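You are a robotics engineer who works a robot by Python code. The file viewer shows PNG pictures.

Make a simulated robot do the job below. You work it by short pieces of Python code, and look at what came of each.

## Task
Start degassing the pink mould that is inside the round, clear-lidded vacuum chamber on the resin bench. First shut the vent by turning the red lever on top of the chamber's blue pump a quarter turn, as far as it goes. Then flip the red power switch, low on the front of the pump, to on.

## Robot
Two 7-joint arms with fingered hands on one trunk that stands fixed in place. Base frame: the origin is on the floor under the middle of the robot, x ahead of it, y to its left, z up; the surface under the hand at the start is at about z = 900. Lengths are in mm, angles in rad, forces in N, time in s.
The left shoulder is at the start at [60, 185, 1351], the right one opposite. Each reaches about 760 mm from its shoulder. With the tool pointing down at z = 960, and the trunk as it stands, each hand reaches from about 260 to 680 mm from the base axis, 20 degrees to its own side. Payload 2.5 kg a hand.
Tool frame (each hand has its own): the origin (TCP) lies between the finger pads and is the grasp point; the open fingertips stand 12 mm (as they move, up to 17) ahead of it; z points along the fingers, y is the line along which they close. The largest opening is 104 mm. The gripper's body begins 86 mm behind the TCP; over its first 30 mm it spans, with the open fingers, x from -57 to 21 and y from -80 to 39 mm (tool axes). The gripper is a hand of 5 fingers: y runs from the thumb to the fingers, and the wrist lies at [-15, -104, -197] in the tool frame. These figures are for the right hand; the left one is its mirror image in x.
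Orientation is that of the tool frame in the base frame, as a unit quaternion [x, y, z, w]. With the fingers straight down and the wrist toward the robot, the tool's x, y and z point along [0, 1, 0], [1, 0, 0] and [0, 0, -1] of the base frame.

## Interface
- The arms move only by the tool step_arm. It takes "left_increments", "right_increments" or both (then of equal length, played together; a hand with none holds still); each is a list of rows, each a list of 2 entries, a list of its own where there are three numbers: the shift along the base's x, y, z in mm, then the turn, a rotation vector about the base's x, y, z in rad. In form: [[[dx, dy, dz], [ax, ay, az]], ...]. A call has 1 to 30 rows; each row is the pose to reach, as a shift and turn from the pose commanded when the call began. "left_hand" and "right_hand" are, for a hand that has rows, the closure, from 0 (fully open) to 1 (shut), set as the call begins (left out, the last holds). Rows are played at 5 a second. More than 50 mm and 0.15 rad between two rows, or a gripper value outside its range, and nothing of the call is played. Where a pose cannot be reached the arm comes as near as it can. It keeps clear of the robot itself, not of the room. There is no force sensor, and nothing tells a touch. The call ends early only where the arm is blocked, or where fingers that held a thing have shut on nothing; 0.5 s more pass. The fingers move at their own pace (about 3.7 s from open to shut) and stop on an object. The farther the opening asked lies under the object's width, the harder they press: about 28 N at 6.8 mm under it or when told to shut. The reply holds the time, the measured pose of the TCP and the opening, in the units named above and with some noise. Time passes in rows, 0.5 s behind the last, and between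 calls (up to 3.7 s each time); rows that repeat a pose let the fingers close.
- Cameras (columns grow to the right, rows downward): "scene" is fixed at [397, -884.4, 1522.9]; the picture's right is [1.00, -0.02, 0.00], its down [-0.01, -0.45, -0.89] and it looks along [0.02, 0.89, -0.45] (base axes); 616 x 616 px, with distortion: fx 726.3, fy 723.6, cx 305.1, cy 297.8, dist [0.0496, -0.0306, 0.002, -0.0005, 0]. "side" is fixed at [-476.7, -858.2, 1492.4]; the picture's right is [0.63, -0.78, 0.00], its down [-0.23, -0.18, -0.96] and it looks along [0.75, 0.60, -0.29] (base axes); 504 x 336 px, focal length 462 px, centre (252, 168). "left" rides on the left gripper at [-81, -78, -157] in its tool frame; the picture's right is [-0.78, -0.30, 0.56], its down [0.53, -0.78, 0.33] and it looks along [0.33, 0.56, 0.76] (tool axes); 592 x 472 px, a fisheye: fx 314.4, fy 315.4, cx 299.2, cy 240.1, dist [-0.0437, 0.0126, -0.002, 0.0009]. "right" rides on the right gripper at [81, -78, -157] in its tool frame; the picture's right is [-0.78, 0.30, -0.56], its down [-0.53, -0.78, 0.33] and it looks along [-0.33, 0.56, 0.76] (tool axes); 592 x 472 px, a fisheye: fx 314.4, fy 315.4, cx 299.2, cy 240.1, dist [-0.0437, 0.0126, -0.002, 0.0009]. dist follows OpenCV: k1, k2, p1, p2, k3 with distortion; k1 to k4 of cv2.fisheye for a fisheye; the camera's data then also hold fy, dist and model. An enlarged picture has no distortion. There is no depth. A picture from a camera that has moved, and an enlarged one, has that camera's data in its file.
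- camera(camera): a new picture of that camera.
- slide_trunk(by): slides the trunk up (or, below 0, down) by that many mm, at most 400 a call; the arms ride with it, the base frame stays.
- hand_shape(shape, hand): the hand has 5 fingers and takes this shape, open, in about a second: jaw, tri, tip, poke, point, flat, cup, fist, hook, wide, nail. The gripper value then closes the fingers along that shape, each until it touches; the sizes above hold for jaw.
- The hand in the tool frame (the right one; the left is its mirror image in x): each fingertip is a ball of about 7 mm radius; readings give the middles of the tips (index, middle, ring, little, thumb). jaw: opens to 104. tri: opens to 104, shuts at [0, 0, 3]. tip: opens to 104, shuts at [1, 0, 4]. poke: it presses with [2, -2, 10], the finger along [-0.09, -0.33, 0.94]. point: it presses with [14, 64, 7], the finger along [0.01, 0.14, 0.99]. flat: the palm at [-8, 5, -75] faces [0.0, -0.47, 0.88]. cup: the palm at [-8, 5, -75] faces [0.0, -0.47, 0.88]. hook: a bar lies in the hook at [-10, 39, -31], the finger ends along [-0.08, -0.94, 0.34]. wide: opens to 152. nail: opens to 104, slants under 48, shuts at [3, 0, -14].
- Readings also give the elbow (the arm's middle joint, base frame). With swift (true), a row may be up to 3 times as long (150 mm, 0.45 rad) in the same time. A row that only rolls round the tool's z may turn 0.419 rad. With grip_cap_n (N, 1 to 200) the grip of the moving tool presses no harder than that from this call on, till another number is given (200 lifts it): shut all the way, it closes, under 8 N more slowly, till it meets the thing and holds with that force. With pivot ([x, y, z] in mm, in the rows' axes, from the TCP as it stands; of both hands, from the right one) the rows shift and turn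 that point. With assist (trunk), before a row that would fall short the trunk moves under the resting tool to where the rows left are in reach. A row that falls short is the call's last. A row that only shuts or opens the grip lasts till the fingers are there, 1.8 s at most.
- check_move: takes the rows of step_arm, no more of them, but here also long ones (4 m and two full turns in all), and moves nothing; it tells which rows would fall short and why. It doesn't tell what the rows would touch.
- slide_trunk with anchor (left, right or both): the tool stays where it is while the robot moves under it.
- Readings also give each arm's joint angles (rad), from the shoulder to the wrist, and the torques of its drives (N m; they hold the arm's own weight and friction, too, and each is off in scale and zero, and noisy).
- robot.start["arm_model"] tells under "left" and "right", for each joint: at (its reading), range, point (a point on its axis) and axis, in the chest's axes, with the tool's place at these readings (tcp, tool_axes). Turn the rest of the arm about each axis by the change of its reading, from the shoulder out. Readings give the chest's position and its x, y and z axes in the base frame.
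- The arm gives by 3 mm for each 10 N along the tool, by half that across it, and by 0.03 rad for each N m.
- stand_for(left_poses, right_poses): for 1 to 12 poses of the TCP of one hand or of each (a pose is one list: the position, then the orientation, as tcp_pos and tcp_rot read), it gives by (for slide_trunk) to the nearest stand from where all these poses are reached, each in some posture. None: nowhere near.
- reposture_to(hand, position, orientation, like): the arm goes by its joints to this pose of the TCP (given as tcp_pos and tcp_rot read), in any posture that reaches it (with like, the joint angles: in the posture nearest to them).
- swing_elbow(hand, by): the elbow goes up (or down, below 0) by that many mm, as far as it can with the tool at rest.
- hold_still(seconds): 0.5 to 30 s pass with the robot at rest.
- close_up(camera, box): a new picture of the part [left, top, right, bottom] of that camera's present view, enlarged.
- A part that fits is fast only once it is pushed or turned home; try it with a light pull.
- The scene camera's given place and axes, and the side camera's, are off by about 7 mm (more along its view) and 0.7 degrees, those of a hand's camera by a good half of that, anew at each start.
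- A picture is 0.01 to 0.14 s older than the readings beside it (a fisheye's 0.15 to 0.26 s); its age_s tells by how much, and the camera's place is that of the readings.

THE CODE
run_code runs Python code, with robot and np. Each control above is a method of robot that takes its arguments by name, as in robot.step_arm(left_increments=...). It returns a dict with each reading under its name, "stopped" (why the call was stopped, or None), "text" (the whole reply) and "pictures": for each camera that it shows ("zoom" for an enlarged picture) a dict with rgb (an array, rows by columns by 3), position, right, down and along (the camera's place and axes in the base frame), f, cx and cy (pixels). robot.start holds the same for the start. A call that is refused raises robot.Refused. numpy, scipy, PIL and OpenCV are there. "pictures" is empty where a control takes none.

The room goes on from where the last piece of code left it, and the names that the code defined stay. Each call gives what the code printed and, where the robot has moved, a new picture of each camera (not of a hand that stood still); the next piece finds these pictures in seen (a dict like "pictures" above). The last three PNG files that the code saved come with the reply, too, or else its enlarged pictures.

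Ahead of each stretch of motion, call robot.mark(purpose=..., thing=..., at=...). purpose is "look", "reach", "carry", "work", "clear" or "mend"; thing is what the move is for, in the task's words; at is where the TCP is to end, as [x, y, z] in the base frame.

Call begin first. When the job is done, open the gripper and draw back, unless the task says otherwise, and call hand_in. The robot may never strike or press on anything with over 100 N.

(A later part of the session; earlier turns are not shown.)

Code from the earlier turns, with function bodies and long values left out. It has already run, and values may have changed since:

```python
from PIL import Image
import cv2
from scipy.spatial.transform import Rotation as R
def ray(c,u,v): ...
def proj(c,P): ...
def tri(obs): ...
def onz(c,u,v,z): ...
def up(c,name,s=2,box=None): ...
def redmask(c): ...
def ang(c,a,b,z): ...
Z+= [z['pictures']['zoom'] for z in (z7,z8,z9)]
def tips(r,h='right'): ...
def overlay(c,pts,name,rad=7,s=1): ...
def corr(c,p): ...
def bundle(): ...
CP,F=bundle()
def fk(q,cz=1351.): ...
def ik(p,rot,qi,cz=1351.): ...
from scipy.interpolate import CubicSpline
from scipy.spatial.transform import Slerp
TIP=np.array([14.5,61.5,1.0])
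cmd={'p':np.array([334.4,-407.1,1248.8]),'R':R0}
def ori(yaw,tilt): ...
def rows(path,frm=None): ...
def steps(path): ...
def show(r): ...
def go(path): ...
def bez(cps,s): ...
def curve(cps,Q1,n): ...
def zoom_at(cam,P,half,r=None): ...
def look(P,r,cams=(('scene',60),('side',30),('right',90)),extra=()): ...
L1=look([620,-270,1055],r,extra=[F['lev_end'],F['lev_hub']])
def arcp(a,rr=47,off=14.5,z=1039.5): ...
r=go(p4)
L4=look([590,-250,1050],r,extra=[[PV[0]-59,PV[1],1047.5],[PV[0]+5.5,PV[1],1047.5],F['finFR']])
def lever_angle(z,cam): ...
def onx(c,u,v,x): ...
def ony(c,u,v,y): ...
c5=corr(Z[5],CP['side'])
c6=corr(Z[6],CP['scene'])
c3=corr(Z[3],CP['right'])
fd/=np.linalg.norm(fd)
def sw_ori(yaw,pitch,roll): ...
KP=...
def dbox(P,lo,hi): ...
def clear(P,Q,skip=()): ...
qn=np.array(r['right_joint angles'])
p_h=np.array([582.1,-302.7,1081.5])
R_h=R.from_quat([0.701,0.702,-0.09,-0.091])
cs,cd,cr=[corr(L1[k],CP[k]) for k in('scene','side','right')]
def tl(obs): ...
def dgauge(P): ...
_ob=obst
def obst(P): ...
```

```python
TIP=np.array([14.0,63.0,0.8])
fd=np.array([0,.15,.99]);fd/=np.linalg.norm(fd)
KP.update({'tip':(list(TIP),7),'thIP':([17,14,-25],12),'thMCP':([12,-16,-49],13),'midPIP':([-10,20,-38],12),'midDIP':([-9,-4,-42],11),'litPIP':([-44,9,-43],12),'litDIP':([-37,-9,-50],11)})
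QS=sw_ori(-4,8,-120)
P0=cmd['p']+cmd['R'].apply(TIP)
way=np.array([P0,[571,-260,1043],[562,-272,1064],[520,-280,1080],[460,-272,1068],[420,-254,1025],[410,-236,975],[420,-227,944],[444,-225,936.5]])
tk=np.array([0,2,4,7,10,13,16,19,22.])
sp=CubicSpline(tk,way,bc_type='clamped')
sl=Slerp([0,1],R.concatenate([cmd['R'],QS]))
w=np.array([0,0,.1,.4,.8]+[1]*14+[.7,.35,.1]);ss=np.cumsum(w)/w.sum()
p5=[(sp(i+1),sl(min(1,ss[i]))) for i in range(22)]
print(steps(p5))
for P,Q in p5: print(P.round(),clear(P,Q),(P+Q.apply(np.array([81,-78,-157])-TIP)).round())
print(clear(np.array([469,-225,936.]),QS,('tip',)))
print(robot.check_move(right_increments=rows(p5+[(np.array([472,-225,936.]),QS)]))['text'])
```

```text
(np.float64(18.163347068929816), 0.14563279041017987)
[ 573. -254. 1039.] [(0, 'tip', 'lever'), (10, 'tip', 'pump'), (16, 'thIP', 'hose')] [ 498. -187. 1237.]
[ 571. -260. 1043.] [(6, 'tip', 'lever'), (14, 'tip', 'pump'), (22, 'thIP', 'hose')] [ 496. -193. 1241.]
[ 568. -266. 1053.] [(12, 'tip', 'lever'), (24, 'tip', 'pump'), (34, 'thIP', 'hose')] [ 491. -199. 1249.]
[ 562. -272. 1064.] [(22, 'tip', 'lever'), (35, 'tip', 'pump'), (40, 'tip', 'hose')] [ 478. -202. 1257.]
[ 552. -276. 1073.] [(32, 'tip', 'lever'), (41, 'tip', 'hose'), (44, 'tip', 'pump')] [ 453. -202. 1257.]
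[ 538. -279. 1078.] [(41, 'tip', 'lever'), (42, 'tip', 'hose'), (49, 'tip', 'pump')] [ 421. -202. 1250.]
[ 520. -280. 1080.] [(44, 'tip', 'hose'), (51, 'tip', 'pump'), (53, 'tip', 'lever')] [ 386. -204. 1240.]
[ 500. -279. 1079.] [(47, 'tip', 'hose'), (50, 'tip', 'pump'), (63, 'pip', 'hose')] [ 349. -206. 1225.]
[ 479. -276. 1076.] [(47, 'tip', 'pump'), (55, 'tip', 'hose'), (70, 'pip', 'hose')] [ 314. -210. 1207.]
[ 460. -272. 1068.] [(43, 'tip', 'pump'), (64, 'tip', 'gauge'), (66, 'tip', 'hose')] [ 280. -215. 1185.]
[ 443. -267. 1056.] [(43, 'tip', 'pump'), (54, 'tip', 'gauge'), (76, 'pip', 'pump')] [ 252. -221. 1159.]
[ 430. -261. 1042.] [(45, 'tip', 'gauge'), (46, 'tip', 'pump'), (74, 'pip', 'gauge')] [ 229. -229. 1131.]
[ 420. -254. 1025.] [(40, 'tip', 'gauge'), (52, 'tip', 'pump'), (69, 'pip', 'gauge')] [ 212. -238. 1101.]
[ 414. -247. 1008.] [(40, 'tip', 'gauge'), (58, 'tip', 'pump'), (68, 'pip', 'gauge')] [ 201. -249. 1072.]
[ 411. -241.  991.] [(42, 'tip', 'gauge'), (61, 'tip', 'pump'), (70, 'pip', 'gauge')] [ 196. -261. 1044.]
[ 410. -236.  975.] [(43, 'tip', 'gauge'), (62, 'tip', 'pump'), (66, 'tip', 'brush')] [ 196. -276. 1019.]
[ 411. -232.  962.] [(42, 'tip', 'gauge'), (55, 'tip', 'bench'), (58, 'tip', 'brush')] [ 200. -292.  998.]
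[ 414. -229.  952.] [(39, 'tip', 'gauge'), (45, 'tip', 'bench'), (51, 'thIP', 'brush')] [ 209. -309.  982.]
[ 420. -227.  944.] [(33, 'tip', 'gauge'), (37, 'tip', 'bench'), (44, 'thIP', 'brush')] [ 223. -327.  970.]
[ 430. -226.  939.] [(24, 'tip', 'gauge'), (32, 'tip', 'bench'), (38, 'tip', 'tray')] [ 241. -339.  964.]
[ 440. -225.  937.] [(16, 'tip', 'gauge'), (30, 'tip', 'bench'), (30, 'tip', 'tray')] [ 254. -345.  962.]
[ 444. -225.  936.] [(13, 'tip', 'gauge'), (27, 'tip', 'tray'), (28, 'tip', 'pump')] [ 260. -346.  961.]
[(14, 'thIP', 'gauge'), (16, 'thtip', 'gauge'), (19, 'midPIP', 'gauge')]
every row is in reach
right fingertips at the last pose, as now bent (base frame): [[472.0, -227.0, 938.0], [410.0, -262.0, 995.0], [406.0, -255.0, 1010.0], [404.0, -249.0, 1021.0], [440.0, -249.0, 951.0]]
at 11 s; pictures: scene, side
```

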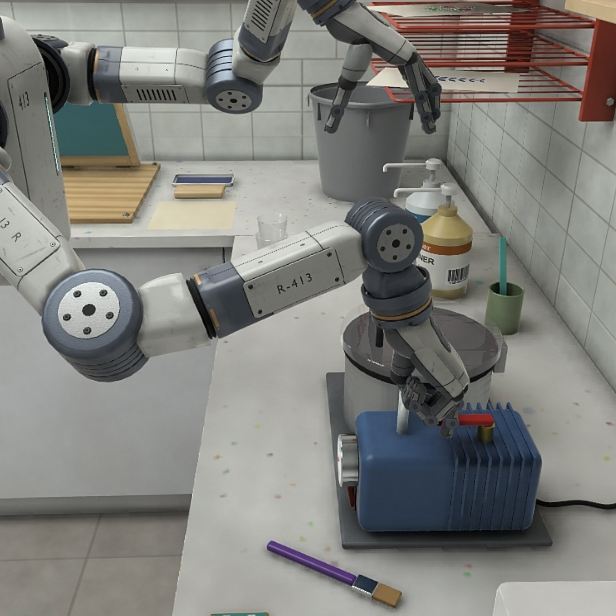

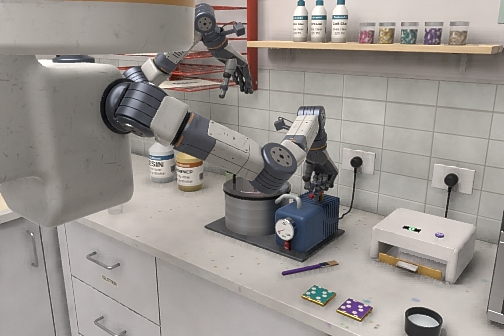

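```python
robot.mark(purpose="reach",thing="red power switch on the front of the pump",at=(p5[-1][0]-QS.apply(TIP)).tolist())
r=go(p5)
SW=np.array([471,-225,936.5])
L5=look([462,-225,950],r,cams=(('scene',55),('side',28),('right',70)),extra=[SW])
```

```text
t 15.7 stopped None
right_tcp_pos [436.3, -271.6, 980.9]
right_tcp_rot [-0.121, 0.718, -0.246, 0.639]
right_fingertips [[14.5, 62.5, 0.1], [-8.3, -6.7, -56.3], [-24.7, -9.2, -63.1], [-36.2, -10.3, -67.3], [17.5, 30.6, -27.0]]
right_joint angles [-0.016, 1.166, -0.883, 1.792, -1.534, -0.396, 0.518]
right_joint torques [5.5, 4.13, 3.21, 2.78, -0.23, -0.81, -0.01]
right_elbow [69.8, -428.3, 1230.4]
chest position [0.6, 0.4, 1350.5]
tip [ 443.  -225.6  936.7] cmd tip [ 444.  -225.   936.5] tcp err [-0.3 -0.2  0.2] rot err [ 0.002 -0.002 -0.001]
at 16 s; pictures: scene, right, side, scene_z.png, side_z.png, right_z.png
```

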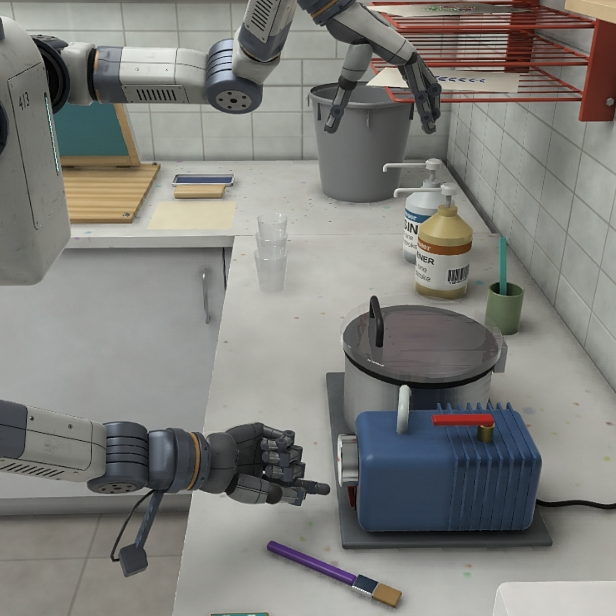

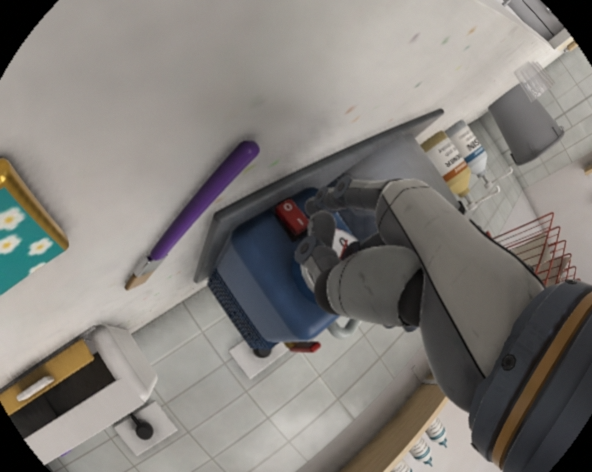

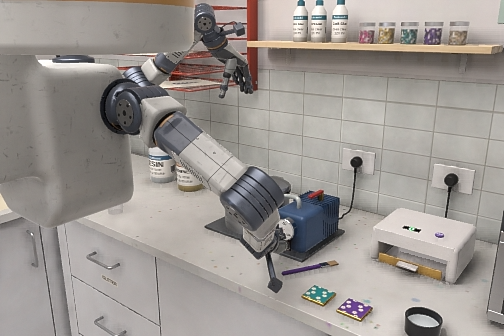

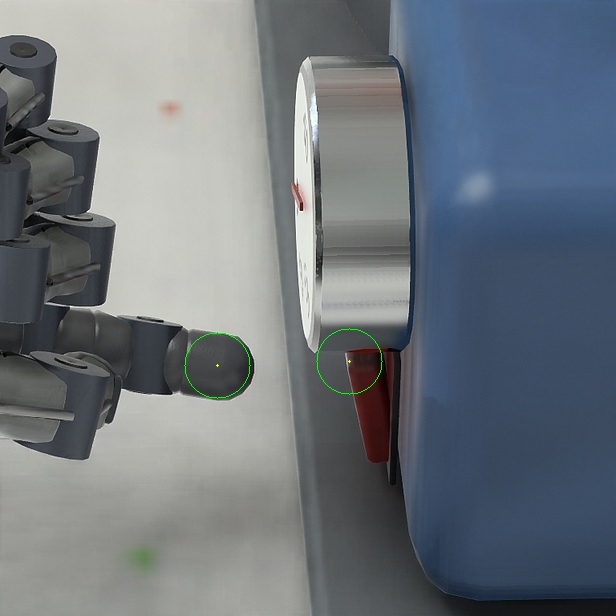

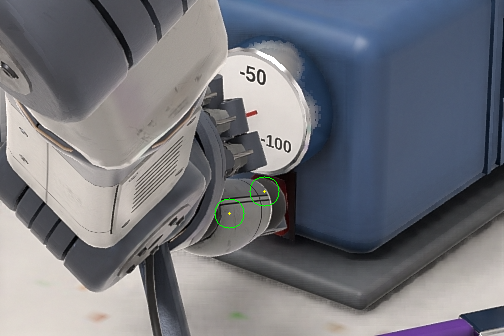

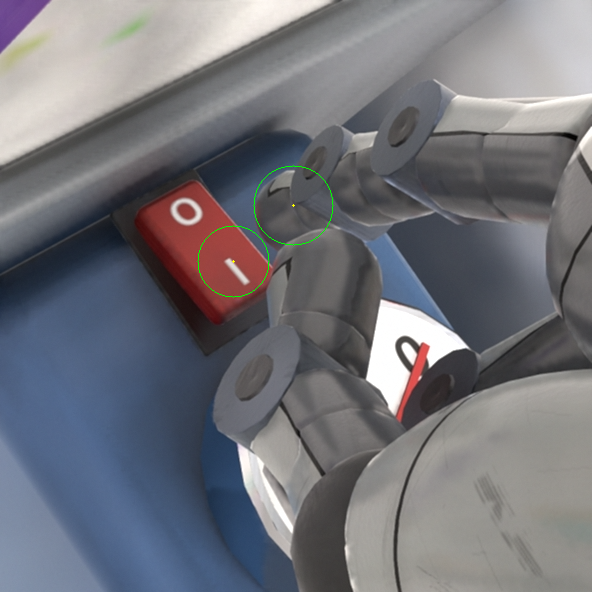

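```python
p6=[(np.array([x,-225,937.]),QS) for x in (451,458,463,467,470,471)]
robot.mark(purpose="work",thing="red power switch on the front of the pump",at=(p6[-1][0]-QS.apply(TIP)).tolist())
r=go(p6)
L6=look([462,-225,950],r,cams=(('scene',55),('side',28),('right',70)))
```

```text
t 17.0 stopped None
right_tcp_pos [460.2, -271.7, 981.0]
right_tcp_rot [-0.124, 0.721, -0.242, 0.637]
right_fingertips [[14.5, 62.5, 0.1], [-8.3, -6.7, -56.3], [-24.7, -9.2, -63.1], [-36.2, -10.3, -67.3], [17.5, 30.6, -27.0]]
right_joint angles [0.058, 1.121, -0.873, 1.731, -1.545, -0.307, 0.539]
right_joint torques [8.65, 3.78, 4.55, 1.96, -0.19, -1.06, -0.05]
right_elbow [81.4, -422.1, 1219.9]
chest position [-2.2, -0.8, 1351.8]
tip [ 466.1 -225.5  936.8] cmd tip [ 471. -225.  937.] tcp err [-3.4 -0.3 -0.2] rot err [0.005 0.007 0.007]
at 17 s; pictures: scene, right, side, scene_z.png, side_z.png, right_z.png
```

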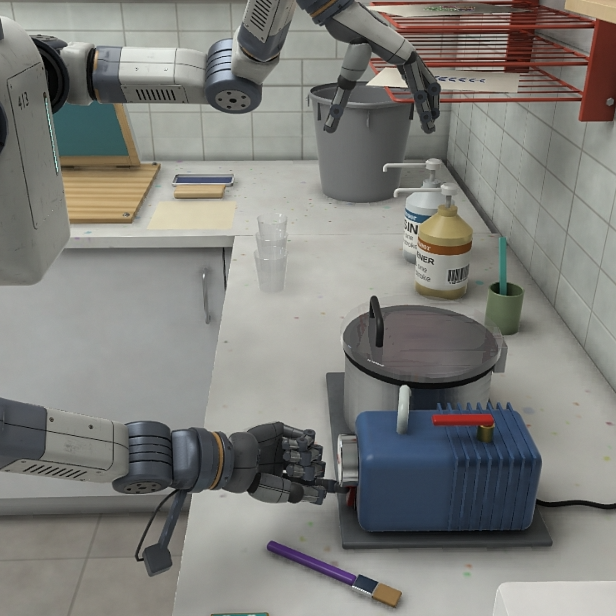

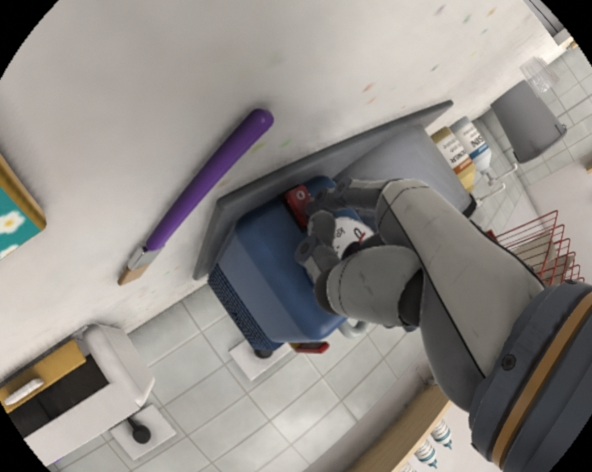

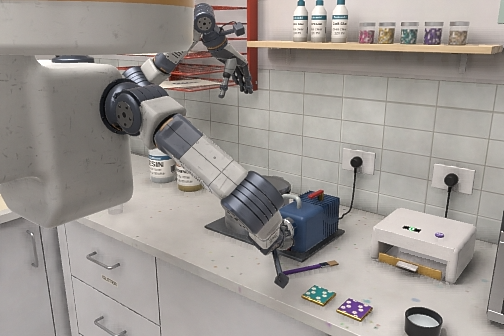

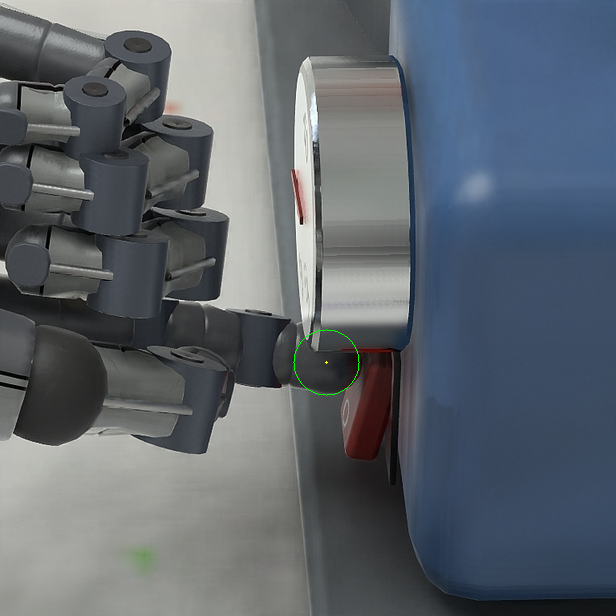

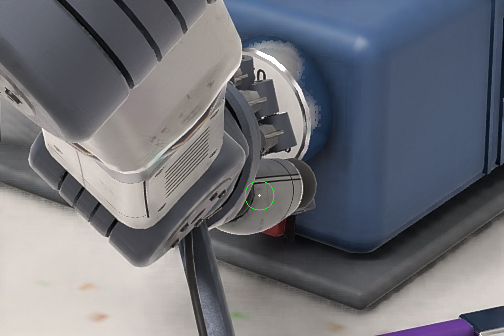

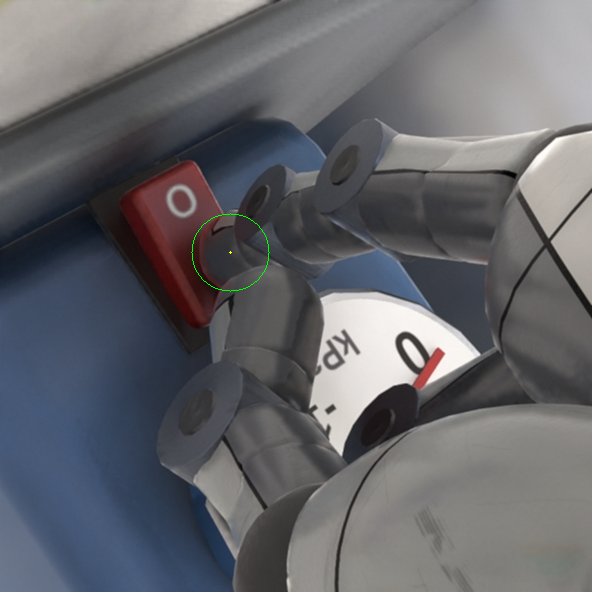

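```python
p7=curve([[420,-225,937],[385,-228,950],[375,-245,1030]],QS,9)
print(steps(p7),[clear(P,Q)[0] for P,Q in p7]);print(robot.check_move(right_increments=rows(p7))['text'])
robot.mark(purpose="clear",thing="red power switch on the front of the pump",at=(p7[-1][0]-QS.apply(TIP)).tolist())
r=go(p7)
r=robot.hand_shape(shape="jaw",hand="right");print(r['t'],r['right_grip_width'])
e1=robot.close_up(camera="scene",box=[310,290,570,560])['pictures']['zoom']
e2=zoom_at('right',[465,-225,960],55)
e3=zoom_at('scene',[595,-240,1045],52)
print(lever_angle(e3,'scene'))
for n,e in (('a',e1),('b',e2),('c',e3)): Image.fromarray(e['rgb']).save(n+'.png')
```

```text
(np.float64(24.2215163717579), 0.0) [(4, 'tip', 'gauge'), (6, 'tip', 'gauge'), (19, 'tip', 'gauge'), (37, 'tip', 'gauge'), (53, 'tip', 'gauge'), (65, 'tip', 'gauge'), (73, 'tip', 'gauge'), (79, 'tip', 'gauge'), (82, 'tip', 'gauge')]
every row is in reach
right fingertips at the last pose, as now bent (base frame): [[375.0, -245.0, 1030.0], [313.0, -282.0, 1089.0], [309.0, -275.0, 1104.0], [307.0, -269.0, 1115.0], [343.0, -269.0, 1045.0]]
t 19.2 stopped None
right_tcp_pos [367.6, -292.6, 1074.8]
right_tcp_rot [-0.121, 0.719, -0.247, 0.638]
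right_fingertips [[14.5, 62.5, 0.1], [-8.3, -6.7, -56.3], [-24.7, -9.2, -63.1], [-36.2, -10.3, -67.3], [17.5, 30.6, -27.0]]
right_joint angles [-0.239, 1.703, -0.904, 2.236, -1.408, -0.745, 0.581]
right_joint torques [3.2, 4.26, 2.68, 2.05, -0.5, -0.82, -0.04]
right_elbow [76.5, -455.3, 1367.1]
chest position [0.0, -0.3, 1350.8]
tip [ 374.3 -246.7 1030.5] cmd tip [ 375. -245. 1030.] tcp err [-0.  -1.2  0.6] rot err [ 0.001 -0.    -0.003]
20.1 95.1
([np.float64(90.23), np.float64(89.87)], ((593.9885864257812, -239.90467834472656), (19.527938842773438, 67.69343566894531), 89.83940124511719))
at 21 s; pictures: scene, right, side, a.png, b.png, c.png
```

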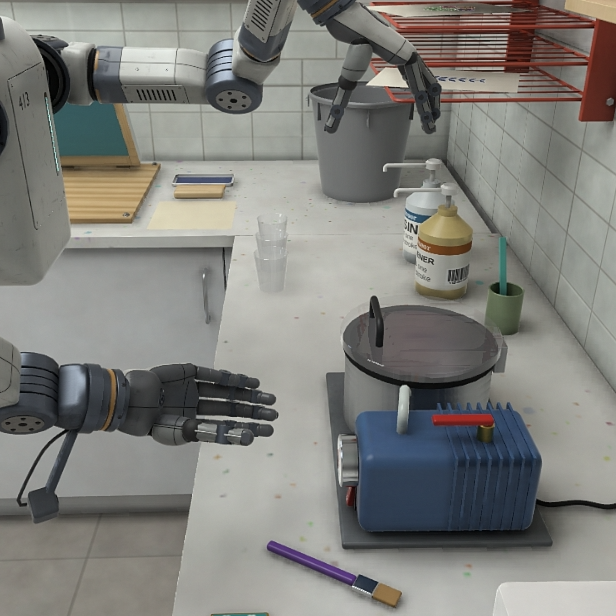

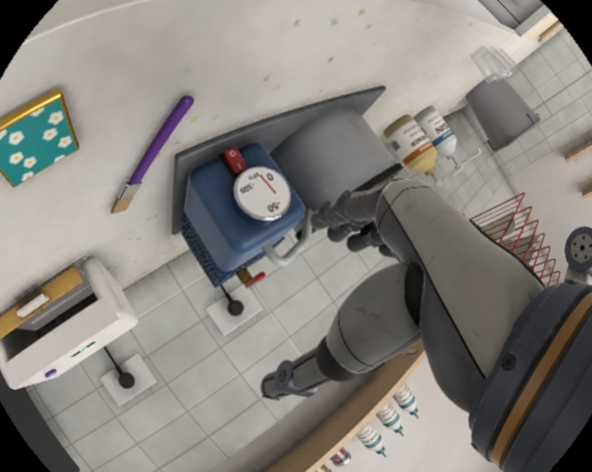

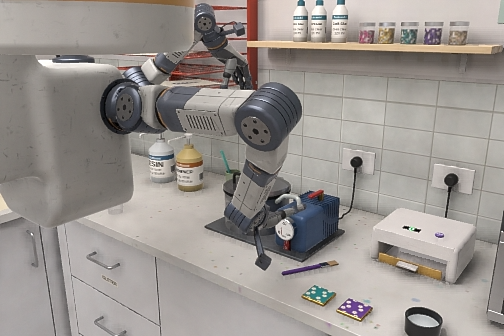

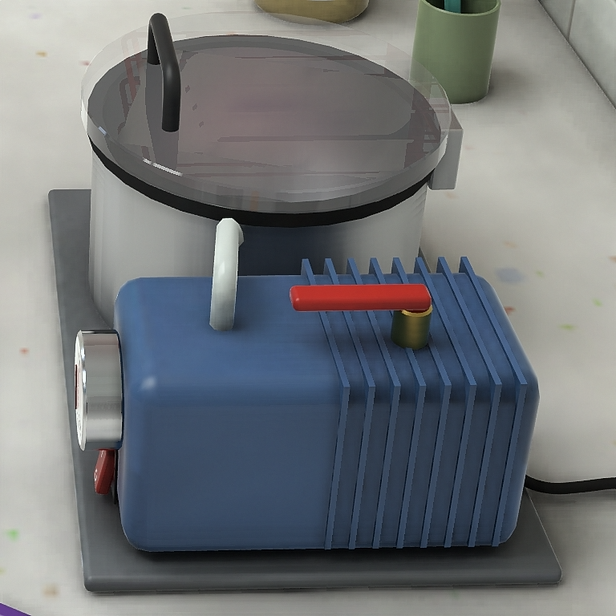

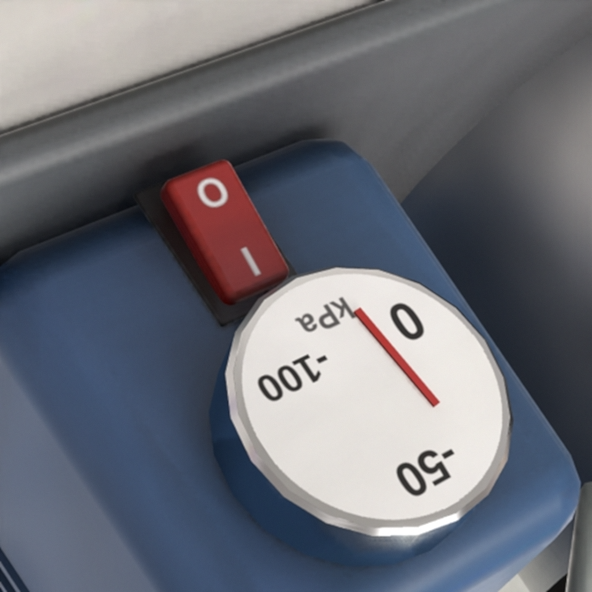

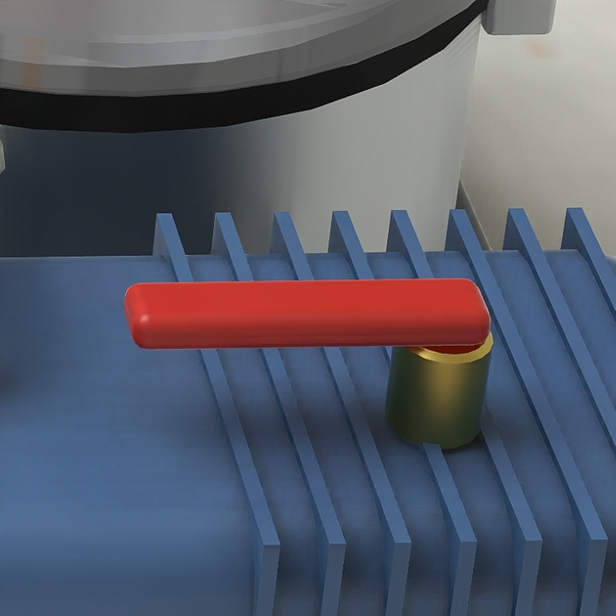

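```python
g1=robot.close_up(camera="side",box=[262,210,314,258])['pictures']['zoom']
r=robot.hold_still(seconds=1.5)
g2=robot.close_up(camera="side",box=[262,210,314,258])['pictures']['zoom']
Image.fromarray(np.hstack([g1['rgb'],g2['rgb']])).save('a.png')
```

```text
at 22 s; pictures: scene, side, a.png
```

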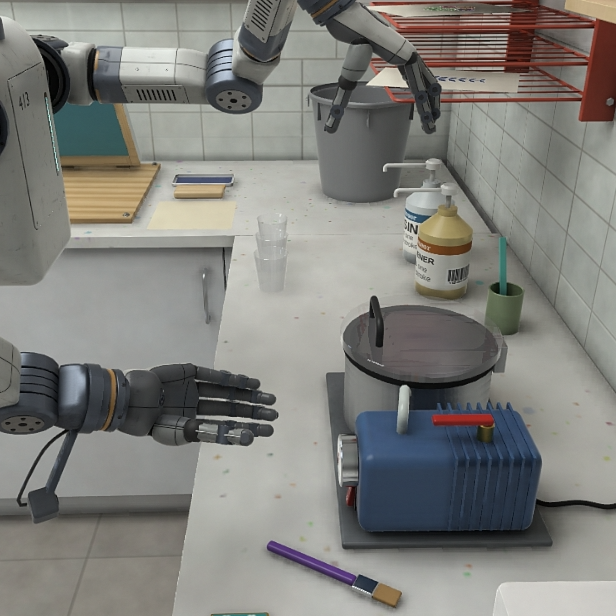

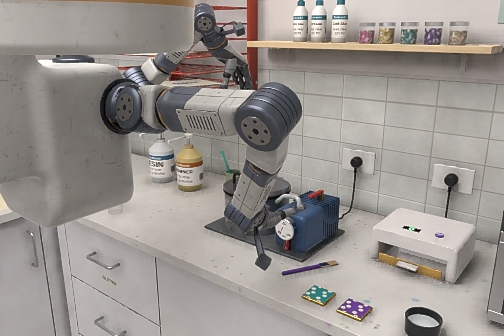

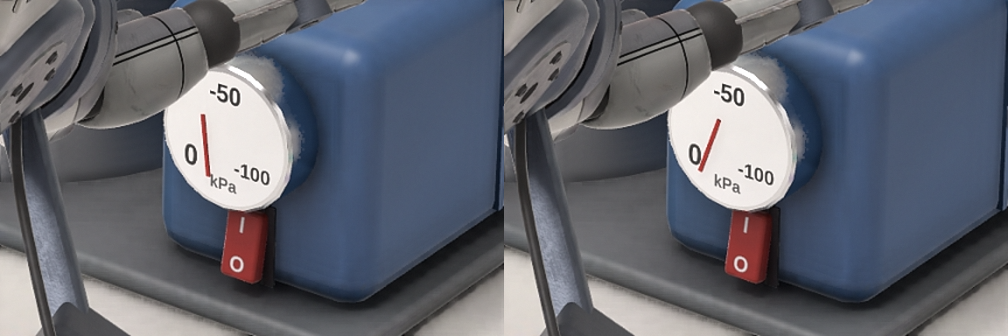

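Request:
hand_in()

```text
Handed in.
```

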